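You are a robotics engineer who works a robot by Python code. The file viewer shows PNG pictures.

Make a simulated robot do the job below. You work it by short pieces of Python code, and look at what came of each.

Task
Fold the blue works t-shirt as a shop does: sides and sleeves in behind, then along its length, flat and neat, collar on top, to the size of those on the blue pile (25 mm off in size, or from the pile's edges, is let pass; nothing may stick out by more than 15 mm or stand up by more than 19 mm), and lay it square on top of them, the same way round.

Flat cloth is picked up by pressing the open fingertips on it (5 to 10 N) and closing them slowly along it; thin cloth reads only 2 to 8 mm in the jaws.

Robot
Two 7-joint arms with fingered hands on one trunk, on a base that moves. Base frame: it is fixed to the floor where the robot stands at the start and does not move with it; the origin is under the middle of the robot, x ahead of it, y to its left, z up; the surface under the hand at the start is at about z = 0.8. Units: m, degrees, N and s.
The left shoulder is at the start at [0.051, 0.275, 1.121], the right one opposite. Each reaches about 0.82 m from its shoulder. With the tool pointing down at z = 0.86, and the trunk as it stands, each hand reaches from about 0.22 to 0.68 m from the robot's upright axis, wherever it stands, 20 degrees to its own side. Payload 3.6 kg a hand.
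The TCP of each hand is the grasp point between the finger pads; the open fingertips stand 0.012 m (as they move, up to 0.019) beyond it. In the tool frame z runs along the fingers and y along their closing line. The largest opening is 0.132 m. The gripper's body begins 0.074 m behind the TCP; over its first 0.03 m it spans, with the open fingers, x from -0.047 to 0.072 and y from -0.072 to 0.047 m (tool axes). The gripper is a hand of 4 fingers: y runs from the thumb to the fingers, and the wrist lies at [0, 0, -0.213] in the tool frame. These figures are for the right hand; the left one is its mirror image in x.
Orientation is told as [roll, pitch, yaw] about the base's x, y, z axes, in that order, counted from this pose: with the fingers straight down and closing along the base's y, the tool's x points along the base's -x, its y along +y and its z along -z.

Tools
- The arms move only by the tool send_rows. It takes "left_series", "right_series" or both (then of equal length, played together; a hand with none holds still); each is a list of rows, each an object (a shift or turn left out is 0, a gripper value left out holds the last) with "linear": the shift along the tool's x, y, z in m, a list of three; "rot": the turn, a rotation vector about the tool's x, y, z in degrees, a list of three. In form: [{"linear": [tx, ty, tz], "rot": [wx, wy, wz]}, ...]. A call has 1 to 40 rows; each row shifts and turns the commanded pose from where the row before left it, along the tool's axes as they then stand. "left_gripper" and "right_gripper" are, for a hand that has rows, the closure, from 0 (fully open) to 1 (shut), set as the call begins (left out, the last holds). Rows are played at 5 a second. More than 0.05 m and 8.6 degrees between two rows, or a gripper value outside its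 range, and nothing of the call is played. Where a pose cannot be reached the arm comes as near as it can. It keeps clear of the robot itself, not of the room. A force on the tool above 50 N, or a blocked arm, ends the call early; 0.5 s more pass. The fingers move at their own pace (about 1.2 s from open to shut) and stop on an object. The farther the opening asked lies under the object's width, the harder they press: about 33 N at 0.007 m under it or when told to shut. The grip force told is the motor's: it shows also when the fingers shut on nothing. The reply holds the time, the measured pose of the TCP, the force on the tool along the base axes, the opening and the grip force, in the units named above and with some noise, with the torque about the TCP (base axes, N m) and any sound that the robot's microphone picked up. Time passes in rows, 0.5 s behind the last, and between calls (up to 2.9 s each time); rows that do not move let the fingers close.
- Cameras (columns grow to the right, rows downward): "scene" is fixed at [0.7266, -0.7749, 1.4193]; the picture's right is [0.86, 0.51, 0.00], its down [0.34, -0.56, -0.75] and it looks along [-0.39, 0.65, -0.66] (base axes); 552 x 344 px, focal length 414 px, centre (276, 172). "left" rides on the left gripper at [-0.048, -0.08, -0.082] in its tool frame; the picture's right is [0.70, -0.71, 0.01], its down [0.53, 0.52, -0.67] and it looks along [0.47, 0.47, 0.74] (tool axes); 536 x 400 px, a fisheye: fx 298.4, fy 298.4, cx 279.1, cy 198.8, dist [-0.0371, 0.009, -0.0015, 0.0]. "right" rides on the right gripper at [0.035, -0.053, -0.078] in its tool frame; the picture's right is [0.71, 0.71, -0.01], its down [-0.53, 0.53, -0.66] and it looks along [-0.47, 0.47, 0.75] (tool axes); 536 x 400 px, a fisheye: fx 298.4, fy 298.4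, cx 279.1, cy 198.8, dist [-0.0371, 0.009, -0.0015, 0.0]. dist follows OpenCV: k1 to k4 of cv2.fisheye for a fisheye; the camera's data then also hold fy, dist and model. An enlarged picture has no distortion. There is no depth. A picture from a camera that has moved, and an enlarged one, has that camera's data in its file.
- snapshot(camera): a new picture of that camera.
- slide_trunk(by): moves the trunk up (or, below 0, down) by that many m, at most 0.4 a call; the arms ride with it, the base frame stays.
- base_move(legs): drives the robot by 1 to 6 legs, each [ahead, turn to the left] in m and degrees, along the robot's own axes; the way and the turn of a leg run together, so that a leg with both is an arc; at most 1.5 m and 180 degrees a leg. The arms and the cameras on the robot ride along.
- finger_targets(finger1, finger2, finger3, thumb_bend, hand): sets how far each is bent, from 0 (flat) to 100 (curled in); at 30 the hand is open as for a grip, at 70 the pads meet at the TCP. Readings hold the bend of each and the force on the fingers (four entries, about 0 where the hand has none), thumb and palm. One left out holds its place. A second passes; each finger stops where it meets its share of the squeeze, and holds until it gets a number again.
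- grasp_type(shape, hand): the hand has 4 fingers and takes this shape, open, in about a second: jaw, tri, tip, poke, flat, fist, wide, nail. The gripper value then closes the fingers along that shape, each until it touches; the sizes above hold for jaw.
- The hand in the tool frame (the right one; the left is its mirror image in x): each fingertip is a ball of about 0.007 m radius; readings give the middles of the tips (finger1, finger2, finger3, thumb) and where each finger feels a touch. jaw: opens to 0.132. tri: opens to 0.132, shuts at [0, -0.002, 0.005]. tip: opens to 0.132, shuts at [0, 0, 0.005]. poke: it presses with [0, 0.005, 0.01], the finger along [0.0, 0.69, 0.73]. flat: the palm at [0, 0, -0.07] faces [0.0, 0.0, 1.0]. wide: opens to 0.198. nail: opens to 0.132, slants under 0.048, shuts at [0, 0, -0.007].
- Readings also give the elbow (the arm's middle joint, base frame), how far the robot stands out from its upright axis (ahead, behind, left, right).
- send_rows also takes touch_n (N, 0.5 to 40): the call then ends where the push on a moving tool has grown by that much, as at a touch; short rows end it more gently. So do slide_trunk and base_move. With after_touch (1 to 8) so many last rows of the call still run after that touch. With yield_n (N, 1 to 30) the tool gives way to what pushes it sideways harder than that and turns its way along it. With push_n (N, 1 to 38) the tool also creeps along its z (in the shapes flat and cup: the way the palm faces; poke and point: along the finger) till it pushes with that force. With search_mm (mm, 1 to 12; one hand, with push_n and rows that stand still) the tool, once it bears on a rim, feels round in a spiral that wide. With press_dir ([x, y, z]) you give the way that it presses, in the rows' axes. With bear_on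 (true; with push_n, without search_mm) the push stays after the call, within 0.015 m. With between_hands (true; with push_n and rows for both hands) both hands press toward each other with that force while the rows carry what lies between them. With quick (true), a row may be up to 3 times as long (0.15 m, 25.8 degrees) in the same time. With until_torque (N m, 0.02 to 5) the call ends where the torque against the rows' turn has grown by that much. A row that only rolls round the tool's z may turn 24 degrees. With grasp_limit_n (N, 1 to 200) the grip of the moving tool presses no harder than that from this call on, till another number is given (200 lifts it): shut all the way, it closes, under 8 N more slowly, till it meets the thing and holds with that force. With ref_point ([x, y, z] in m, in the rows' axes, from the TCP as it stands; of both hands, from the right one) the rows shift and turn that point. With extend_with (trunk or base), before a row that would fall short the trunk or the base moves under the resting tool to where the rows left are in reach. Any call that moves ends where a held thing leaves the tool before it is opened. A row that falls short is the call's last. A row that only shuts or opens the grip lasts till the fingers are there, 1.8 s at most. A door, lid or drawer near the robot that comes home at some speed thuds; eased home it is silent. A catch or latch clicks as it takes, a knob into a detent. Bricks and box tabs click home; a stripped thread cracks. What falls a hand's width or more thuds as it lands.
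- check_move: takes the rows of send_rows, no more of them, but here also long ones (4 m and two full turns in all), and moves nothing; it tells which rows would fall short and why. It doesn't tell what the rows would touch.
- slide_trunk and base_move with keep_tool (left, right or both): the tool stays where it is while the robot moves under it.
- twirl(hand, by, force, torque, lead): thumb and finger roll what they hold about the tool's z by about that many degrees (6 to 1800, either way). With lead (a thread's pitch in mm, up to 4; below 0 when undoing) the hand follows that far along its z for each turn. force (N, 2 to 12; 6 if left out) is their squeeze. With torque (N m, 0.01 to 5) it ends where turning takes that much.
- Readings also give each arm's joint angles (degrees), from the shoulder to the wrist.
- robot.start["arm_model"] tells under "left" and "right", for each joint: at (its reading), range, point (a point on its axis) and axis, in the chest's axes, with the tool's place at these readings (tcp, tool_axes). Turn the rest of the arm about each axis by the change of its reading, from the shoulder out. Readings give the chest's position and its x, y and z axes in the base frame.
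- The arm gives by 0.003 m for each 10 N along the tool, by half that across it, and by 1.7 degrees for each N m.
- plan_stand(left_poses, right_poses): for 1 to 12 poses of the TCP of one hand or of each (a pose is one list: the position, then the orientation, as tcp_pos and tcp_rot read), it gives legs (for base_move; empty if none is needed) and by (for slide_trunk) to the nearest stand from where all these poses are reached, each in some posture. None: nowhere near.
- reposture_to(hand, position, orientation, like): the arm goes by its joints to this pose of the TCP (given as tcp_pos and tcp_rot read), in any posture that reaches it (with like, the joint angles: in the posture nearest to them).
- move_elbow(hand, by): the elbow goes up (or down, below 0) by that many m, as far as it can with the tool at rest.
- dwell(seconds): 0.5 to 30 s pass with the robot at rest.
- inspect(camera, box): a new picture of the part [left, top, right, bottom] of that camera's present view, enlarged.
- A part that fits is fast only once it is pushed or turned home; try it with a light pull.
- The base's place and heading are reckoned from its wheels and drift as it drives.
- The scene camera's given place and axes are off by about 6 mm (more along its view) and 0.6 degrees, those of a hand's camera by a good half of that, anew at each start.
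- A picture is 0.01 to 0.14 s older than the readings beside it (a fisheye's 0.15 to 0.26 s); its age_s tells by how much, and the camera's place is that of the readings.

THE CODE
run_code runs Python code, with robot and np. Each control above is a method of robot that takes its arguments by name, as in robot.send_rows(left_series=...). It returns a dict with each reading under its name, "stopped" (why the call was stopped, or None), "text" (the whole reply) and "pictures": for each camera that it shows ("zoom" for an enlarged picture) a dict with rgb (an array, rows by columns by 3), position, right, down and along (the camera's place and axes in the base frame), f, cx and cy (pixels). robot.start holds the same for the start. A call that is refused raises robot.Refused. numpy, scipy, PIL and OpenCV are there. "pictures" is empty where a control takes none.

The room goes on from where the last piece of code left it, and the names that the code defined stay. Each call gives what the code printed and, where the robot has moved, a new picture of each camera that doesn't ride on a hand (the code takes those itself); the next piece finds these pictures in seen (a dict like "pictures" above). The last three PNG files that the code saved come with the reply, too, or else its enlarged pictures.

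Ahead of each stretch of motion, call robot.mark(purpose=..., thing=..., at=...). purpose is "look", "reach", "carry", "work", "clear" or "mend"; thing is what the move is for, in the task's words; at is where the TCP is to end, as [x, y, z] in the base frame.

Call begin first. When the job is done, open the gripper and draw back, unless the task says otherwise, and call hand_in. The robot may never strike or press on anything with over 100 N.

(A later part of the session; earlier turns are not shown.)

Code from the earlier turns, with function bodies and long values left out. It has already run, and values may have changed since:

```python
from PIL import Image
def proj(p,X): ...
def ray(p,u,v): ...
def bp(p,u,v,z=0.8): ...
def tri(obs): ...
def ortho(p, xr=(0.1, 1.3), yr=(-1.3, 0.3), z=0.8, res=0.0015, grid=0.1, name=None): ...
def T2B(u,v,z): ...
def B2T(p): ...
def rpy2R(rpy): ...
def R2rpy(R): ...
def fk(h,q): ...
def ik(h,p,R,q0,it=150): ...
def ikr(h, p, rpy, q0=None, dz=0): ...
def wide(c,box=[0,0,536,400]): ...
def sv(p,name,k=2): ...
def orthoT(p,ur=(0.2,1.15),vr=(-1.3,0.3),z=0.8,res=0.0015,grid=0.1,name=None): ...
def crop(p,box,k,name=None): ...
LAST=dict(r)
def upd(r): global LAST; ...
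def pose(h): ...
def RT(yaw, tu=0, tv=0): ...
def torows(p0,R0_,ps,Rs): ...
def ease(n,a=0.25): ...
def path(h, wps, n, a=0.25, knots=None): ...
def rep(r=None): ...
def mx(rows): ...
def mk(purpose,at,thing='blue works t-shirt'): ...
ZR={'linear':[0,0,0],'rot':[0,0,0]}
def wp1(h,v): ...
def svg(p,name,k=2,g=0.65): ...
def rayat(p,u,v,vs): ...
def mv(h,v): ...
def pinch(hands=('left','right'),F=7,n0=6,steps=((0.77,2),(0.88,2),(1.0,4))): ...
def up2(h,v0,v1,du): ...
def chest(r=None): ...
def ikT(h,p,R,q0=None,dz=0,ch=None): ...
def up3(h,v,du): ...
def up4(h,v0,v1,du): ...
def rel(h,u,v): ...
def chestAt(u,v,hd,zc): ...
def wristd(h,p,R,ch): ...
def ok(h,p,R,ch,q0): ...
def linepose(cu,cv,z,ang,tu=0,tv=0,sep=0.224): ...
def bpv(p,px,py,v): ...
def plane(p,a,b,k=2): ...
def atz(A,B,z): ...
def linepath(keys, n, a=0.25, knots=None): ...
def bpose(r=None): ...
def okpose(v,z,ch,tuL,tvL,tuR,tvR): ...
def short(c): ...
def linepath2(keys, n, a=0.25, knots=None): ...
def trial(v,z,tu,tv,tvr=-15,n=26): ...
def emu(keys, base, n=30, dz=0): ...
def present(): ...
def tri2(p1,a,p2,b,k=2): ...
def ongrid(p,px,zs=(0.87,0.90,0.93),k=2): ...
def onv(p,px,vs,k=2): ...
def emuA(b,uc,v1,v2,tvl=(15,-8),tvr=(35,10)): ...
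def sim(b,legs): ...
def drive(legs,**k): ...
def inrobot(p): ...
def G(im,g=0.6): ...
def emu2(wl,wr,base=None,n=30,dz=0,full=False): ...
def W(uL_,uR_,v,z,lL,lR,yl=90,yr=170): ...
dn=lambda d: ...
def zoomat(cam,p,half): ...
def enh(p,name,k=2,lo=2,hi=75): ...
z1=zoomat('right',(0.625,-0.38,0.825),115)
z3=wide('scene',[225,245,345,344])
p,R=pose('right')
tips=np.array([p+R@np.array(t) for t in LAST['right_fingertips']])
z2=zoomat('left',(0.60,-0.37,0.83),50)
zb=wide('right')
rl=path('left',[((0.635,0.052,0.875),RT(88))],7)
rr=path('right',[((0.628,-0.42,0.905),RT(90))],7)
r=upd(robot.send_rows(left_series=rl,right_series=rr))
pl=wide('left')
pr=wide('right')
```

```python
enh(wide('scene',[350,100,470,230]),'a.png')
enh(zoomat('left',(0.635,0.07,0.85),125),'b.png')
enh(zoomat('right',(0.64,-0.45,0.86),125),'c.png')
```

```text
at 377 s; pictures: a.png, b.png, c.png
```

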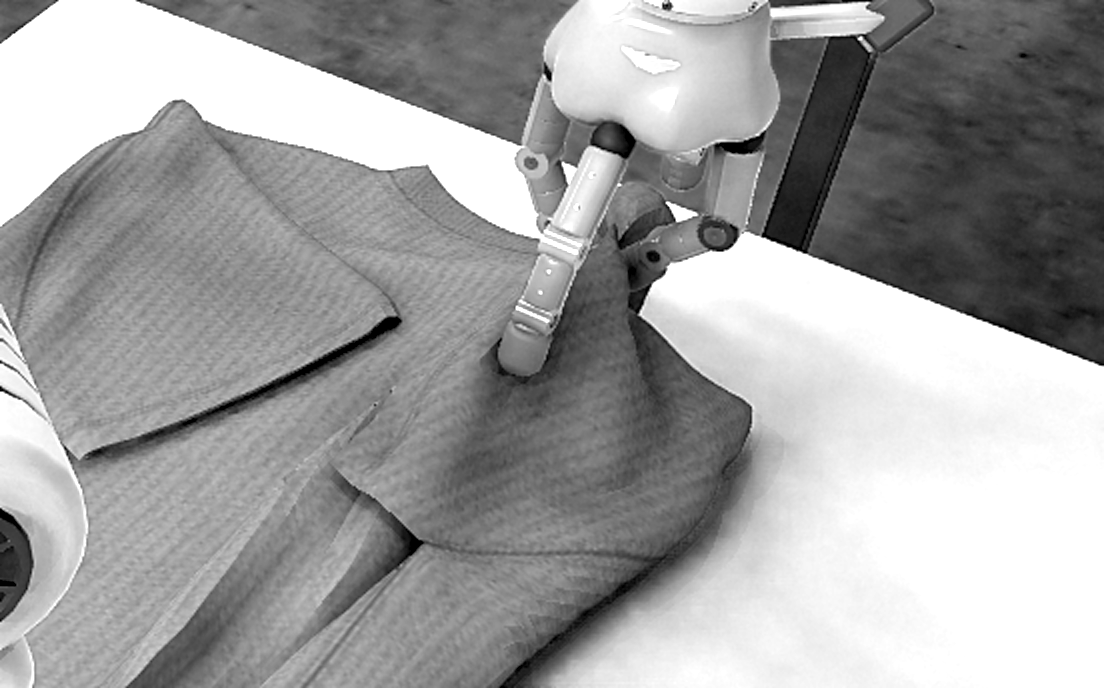

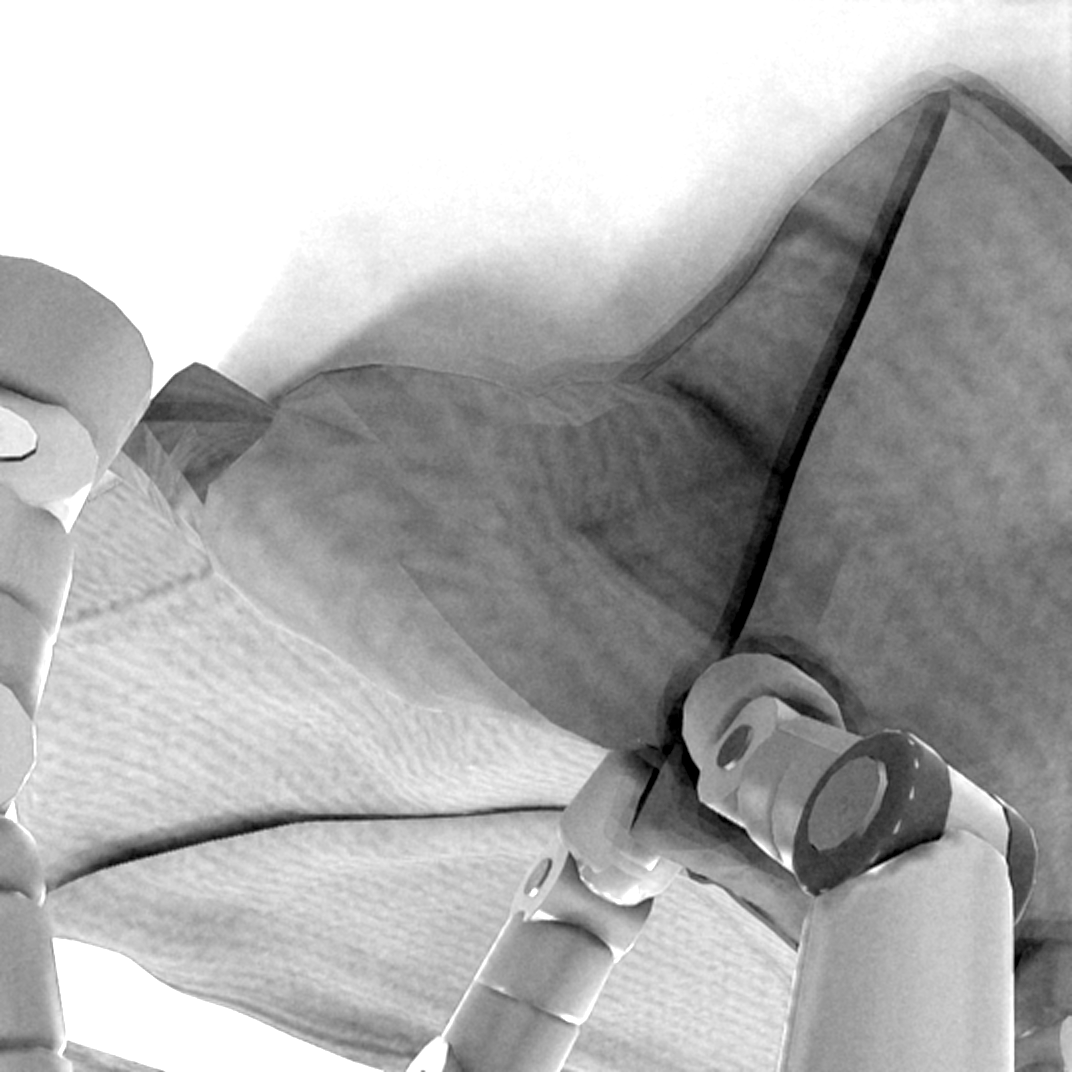

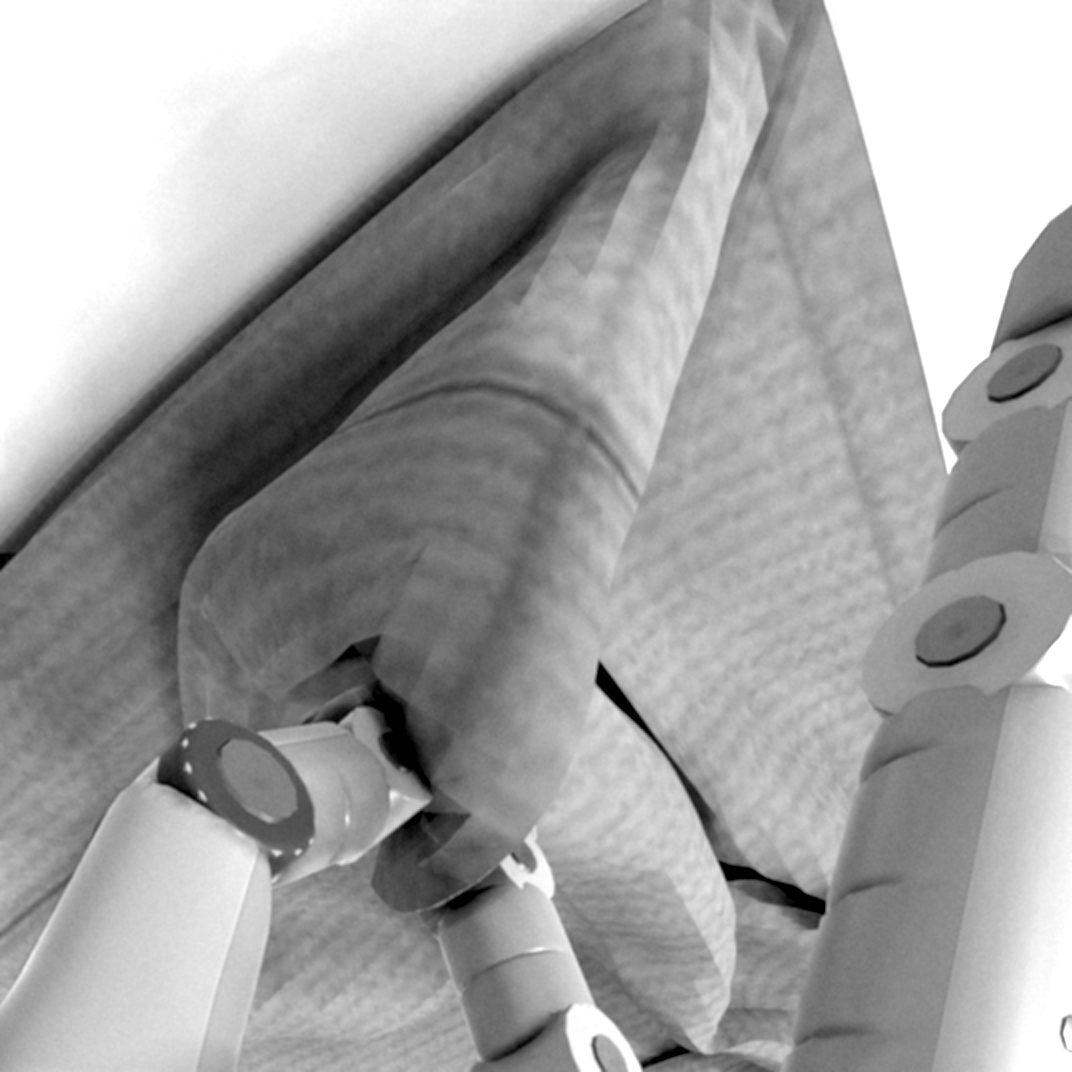

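```python
mk('mend',(0.765,-0.51,0.87))
rr=path('right',[((0.68,-0.49,0.935),RT(90,6,0)),((0.765,-0.51,0.875),RT(90,17,0))],14)
rl=path('left',[((0.634,0.06,0.85),RT(88))],14)
c=robot.check_move(left_series=rl,right_series=rr);print(short(c))
if short(c)=='OK':
    r=upd(robot.send_rows(left_series=rl,right_series=rr));rep(r)
    pr=wide('right');svg(pr,'c.png',g=0.55);enh(wide('scene',[140,90,480,344]),'a.png');enh(zoomat('left',(0.62,-0.40,0.83),75),'b.png')
```

```text
OK
t 380.2 stopped None
left [0.6346 0.0593 0.8498] rot [0.0, 0.2, 80.6] F [ 0.6 -3.5  0.2] open 0.0118 grip 33.1 q [ 64.  64. -73.  96. -96.  76.  50.]
right [ 0.7658 -0.508   0.8766] rot [-17.3, -0.1, 82.7] F [-1.3  3.7 -0.4] open 0.0 grip 33.4 q [ 83.  33. -88.  48. -89.  59.  27.]
at 381 s; pictures: scene, c.png, a.png, b.png
```

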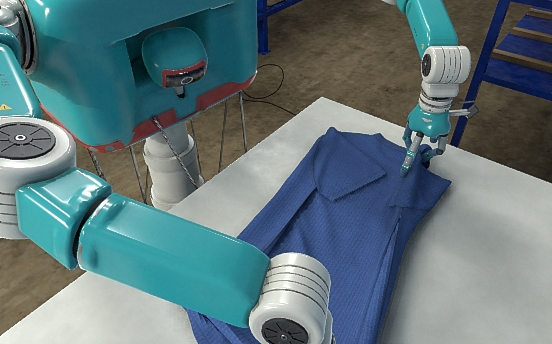

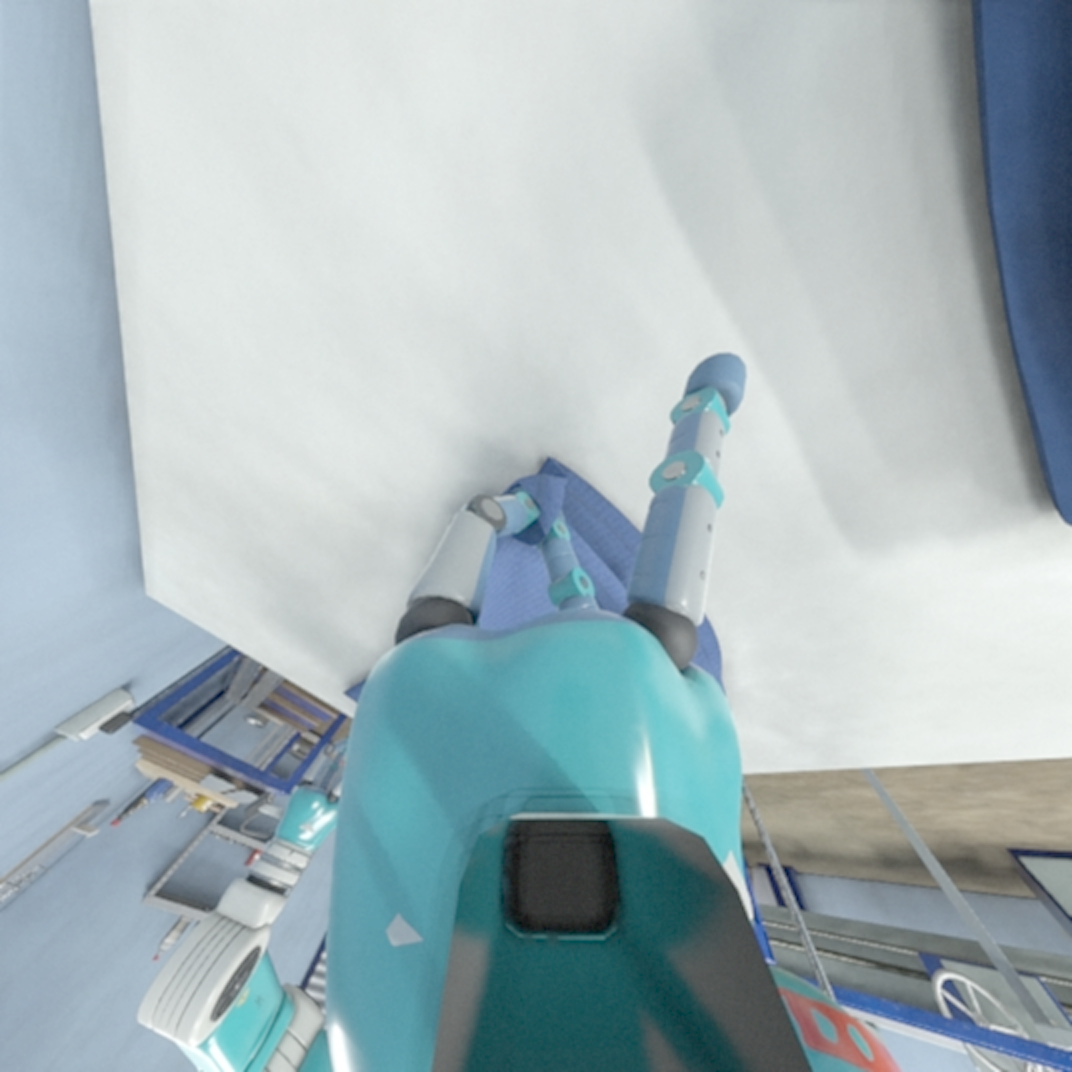

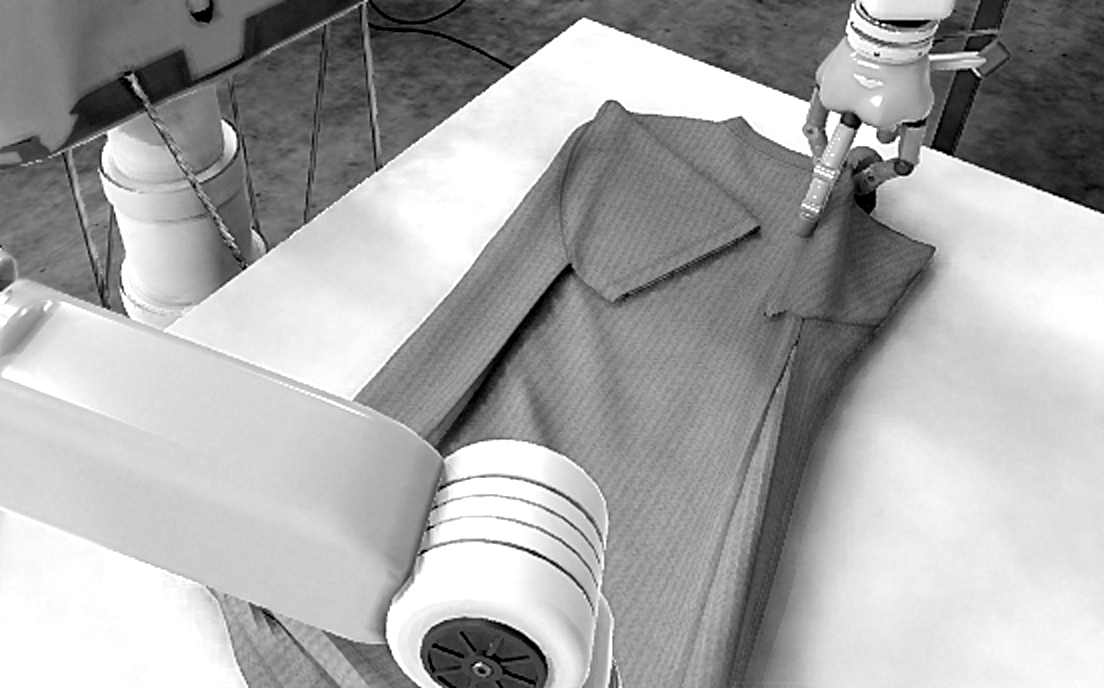

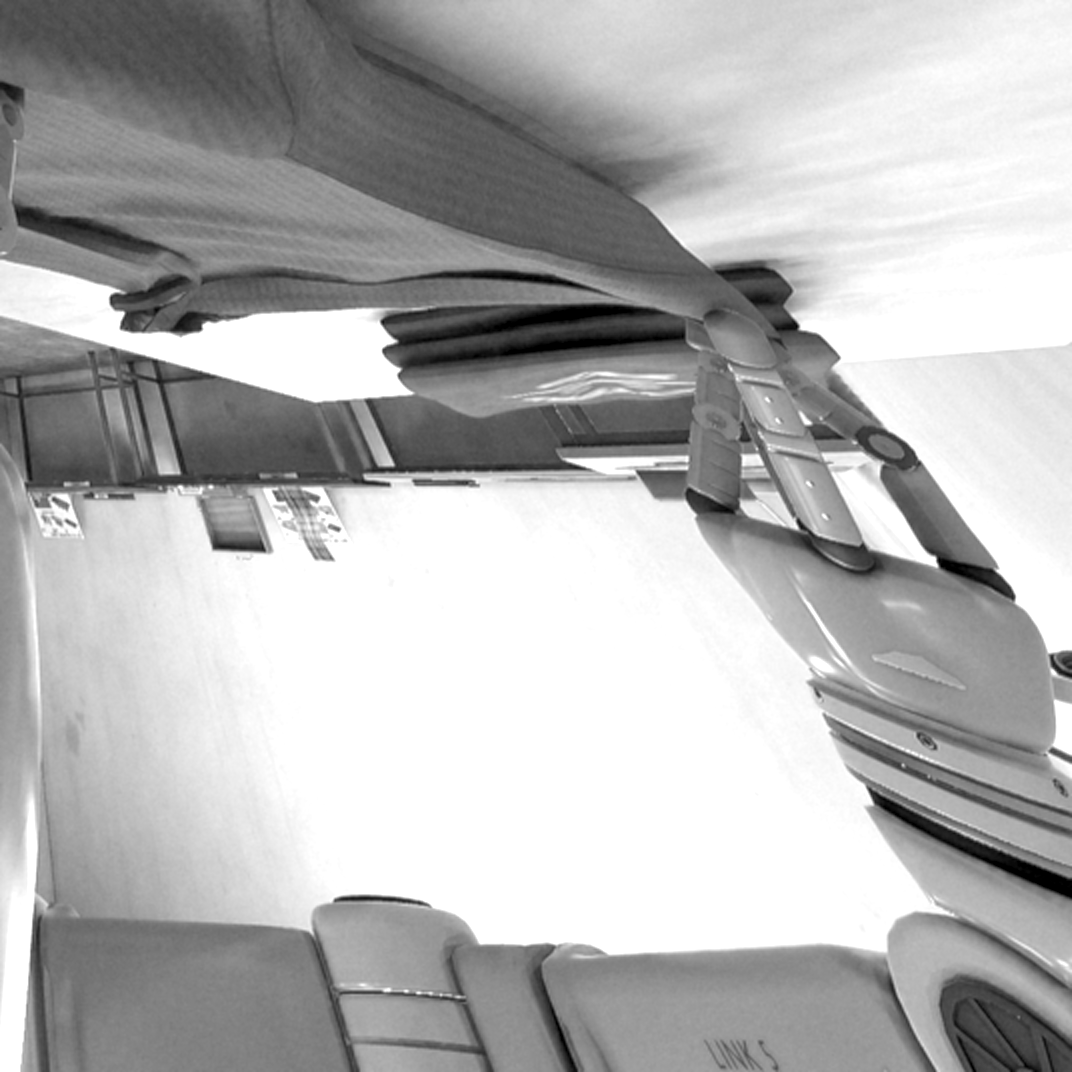

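```python
mk('mend',(0.645,0.07,0.91))
rl=[ZR]*2+path('left',[((0.645,0.07,0.91),RT(88))],10)
r=upd(robot.send_rows(left_series=rl,grasp_limit_n=1.5,touch_n=5));rep(r)
enh(wide('scene',[330,80,490,250]),'a.png');svg(wide('left'),'b.png',g=0.55)
```

```text
t 382.3 stopped stopped in row 6 (left hand): the held thing left the tool; the commanded pose is now the measured one
left [0.6357 0.0622 0.8601] rot [0.0, 0.0, 80.7] F [-0.1  0.2  0.2] open 0.0 grip 1.8 q [ 65.  65. -73.  96. -96.  77.  49.]
right [ 0.7662 -0.5101  0.8767] rot [-17.3, 0.1, 82.5] F [-0.4 -0.1 -0.4] open 0.0 grip 32.9 q [ 83.  33. -88.  48. -89.  59.  27.]
at 383 s; pictures: scene, a.png, b.png
```

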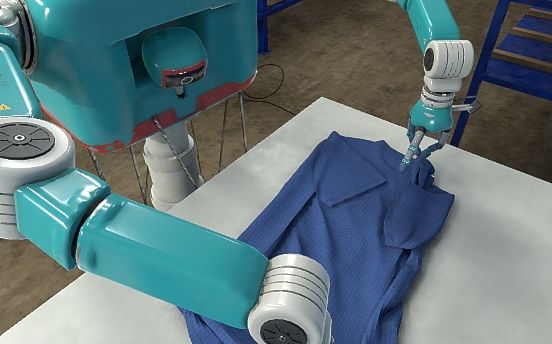

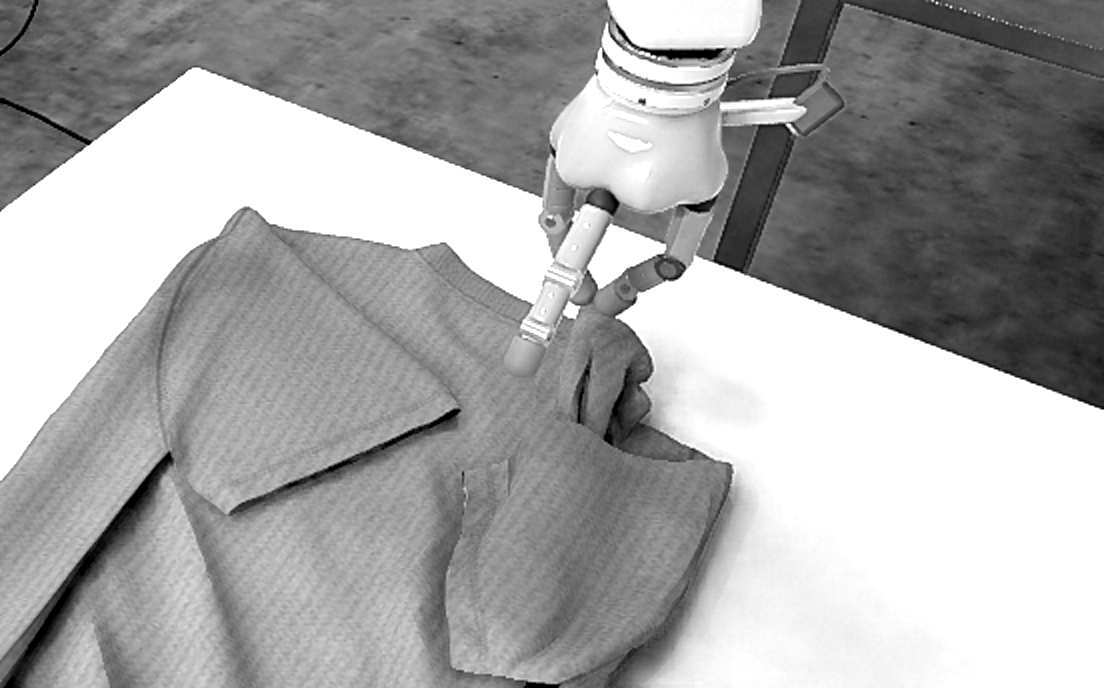

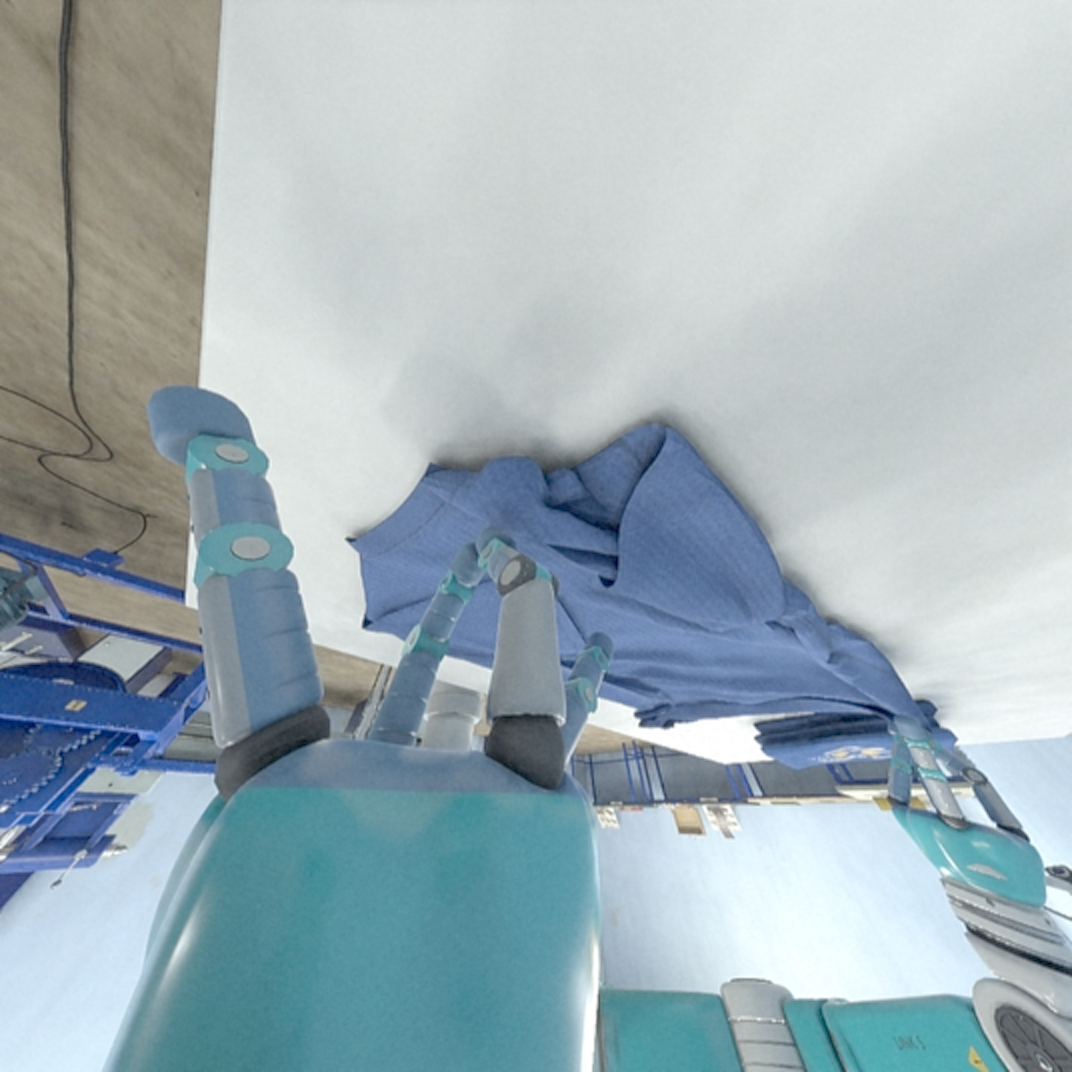

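```python
zs=wide('scene',[365,150,475,260]);enh(zs,'a.png')
zl=zoomat('left',(0.66,-0.02,0.83),95);enh(zl,'b.png')
pl=wide('left')
kw=dict(ur=(0.54,0.80),vr=(-0.16,0.16),z=0.825,res=0.0005,grid=0.02)
Image.fromarray(G(np.hstack([orthoT(pl,**kw),orthoT(zs,**kw)]))).save('c.png')
print(B2T(np.array(pl['position'])))
```

```text
[0.722088   0.10855763 0.9478    ]
at 383 s; pictures: a.png, b.png, c.png
```

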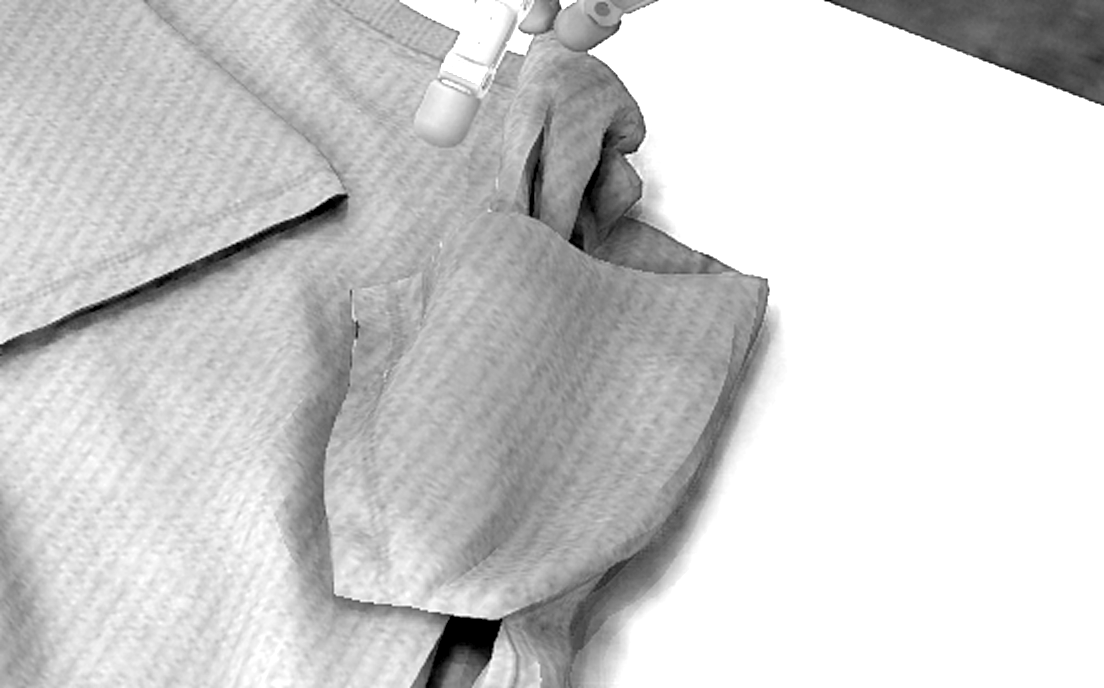

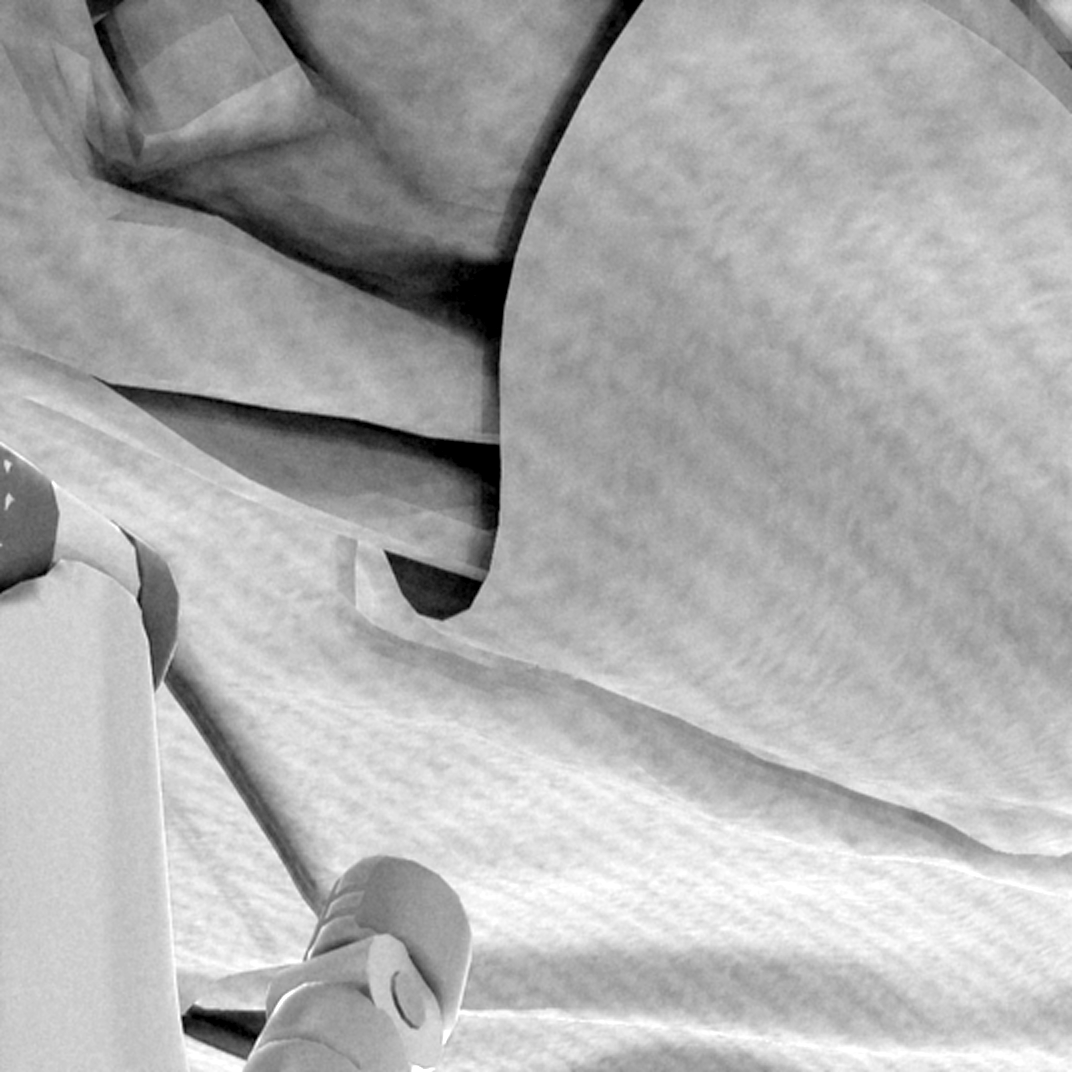

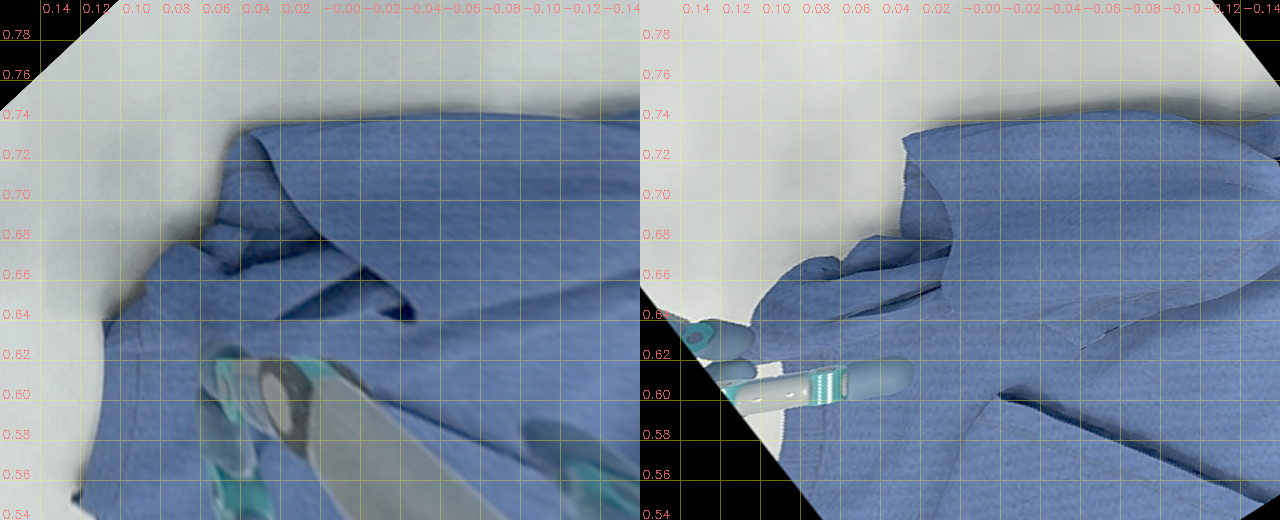

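```python
zl2=zoomat('left',(0.67,-0.13,0.83),70);enh(zl2,'a.png')
print('tip',tri2(zl,(340,540),zs,(352,290)),'arch',tri2(zl,(470,605),zs,(505,212)))
for nm,px in [('corner',(335,596)),('mid',(324,480)),('armpit',(497,620))]:
    print(nm,[(z,B2T(bp(zs,px[0]/2,px[1]/2,z)).round(3)[:2].tolist(),(2*proj(zl2,bp(zs,px[0]/2,px[1]/2,z))).round(0).tolist()) for z in (0.82,0.835,0.85,0.865)])
```

```text
tip (array([ 0.624, -0.043,  0.807]), np.float64(0.008)) arch (array([ 0.657, -0.02 ,  0.847]), np.float64(0.003))
corner [(0.82, [0.679, -0.174], [517.0, 452.0]), (0.835, [0.682, -0.187], [604.0, 542.0]), (0.85, [0.686, -0.2], [697.0, 637.0]), (0.865, [0.689, -0.212], [796.0, 739.0])]
mid [(0.82, [0.655, -0.136], [308.0, 424.0]), (0.835, [0.659, -0.149], [397.0, 516.0]), (0.85, [0.664, -0.163], [492.0, 614.0]), (0.865, [0.668, -0.176], [592.0, 718.0])]
armpit [(0.82, [0.72, -0.154], [718.0, 318.0]), (0.835, [0.722, -0.167], [819.0, 420.0]), (0.85, [0.725, -0.18], [926.0, 529.0]), (0.865, [0.727, -0.193], [1040.0, 644.0])]
at 383 s; pictures: a.png
```

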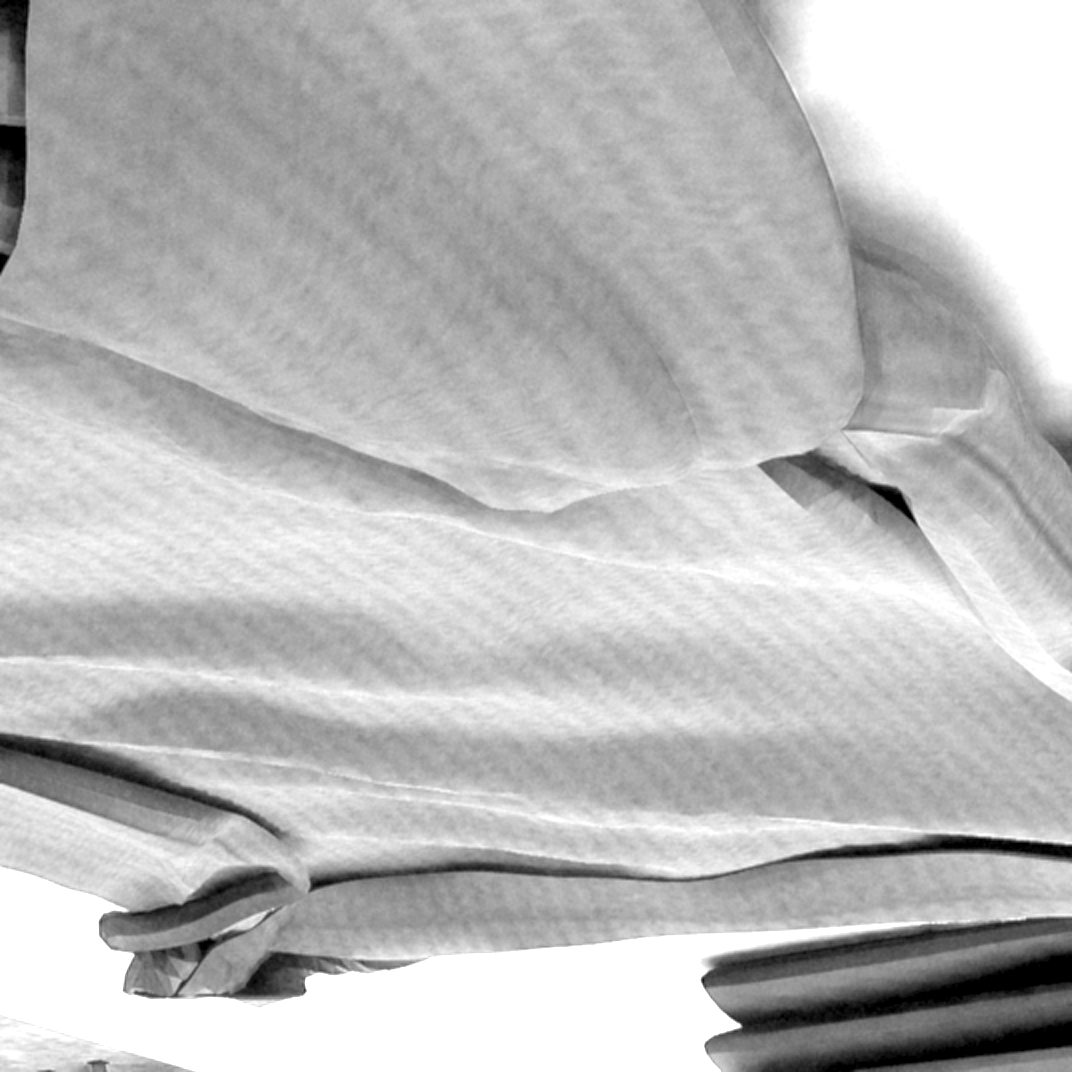

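```python
mk('mend',(0.738,0.012,0.815))
rl=path('left',[((0.665,0.055,0.885),RT(89)),((0.735,0.015,0.875),RT(90)),((0.738,0.012,0.822),RT(90))],12,knots=[0,0.25,0.65,1])
c=robot.check_move(left_series=rl);print(short(c))
if short(c)=='OK':
    r=upd(robot.send_rows(left_series=rl,left_gripper=0.56,grasp_limit_n=200));rep(r)
    svg(wide('left'),'a.png',g=0.55)
    pinch(('left',),F=6,n0=5,steps=((0.72,2),(0.86,2),(1.0,4)))
    svg(wide('left'),'b.png',g=0.55)
```

```text
OK
t 385.4 stopped None
left [0.7388 0.0121 0.8229] rot [-0.1, 0.0, 83.0] F [-0.4  0.5 -0.2] open 0.0578 grip 0.0 q [ 70.  41. -74.  57. -95.  76.  36.]
right [ 0.766  -0.5104  0.8765] rot [-17.3, 0.1, 82.5] F [-0.4  0.1 -0.3] open 0.0 grip 32.9 q [ 83.  33. -88.  48. -89.  59.  27.]
t 386.8 stopped None
left [0.7385 0.0112 0.8126] rot [0.0, 0.1, 82.9] F [-0.6  0.5  3.3] open 0.0581 grip 0.1 q [ 69.  40. -74.  56. -96.  76.  35.]
right [ 0.7657 -0.5105  0.8767] rot [-17.4, 0.1, 82.5] F [-0.3  0.3 -0.5] open 0.0 grip 33.1 q [ 83.  33. -88.  48. -89.  59.  27.]
t 391.9 stopped None
left [0.7392 0.0113 0.8081] rot [-0.2, 0.4, 83.1] F [0.5 0.1 5.4] open 0.0141 grip 32.7 q [ 69.  40. -74.  55. -96.  75.  35.]
right [ 0.7657 -0.5105  0.8765] rot [-17.3, 0.1, 82.5] F [-0.4  0.1 -0.4] open 0.0 grip 32.9 q [ 83.  33. -88.  48. -89.  59.  27.]
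at 392 s; pictures: scene, a.png, b.png
```

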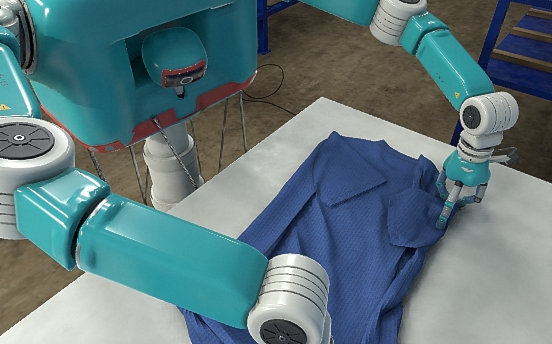

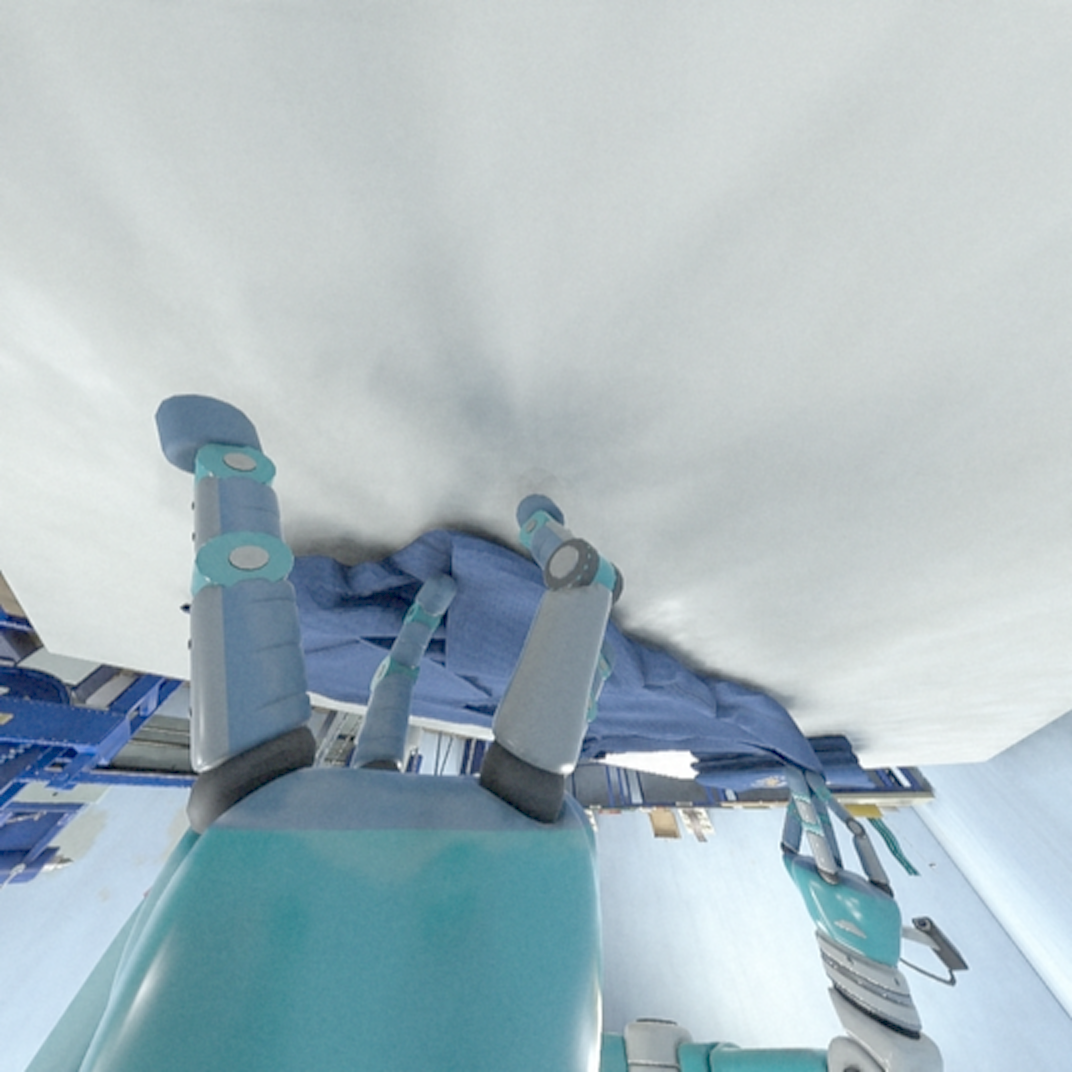

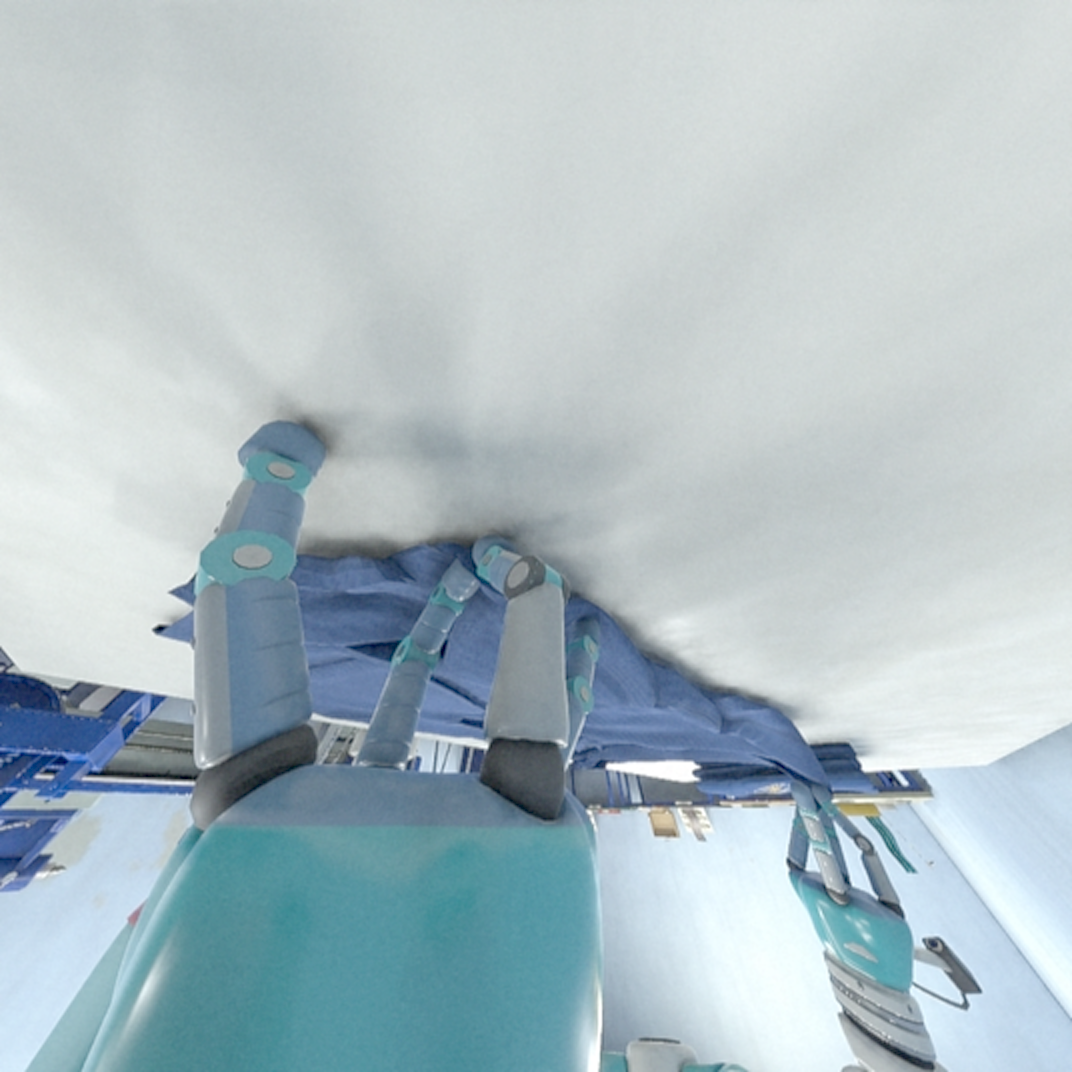

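```python
import time
rep()
p=robot.snapshot(camera='scene')['pictures']['scene']
print(p.keys())
```

```text
t 391.9 stopped None
left [0.7392 0.0113 0.8081] rot [-0.2, 0.4, 83.1] F [0.5 0.1 5.4] open 0.0141 grip 32.7 q [ 69.  40. -74.  55. -96.  75.  35.]
right [ 0.7657 -0.5105  0.8765] rot [-17.3, 0.1, 82.5] F [-0.4  0.1 -0.4] open 0.0 grip 32.9 q [ 83.  33. -88.  48. -89.  59.  27.]
dict_keys(['position', 'right', 'down', 'along', 'f', 'cx', 'cy', 'age_s', 'rgb'])
at 392 s; pictures: none, as the robot has not moved
```

```python
p=robot.snapshot(camera='scene')['pictures']['scene']
svg(p,'s.png')
pl=robot.snapshot(camera='left')['pictures']['left']; svg(pl,'l.png')
pr=robot.snapshot(camera='right')['pictures']['right']; svg(pr,'r.png')
```

```text
at 392 s; pictures: s.png, l.png, r.png
```

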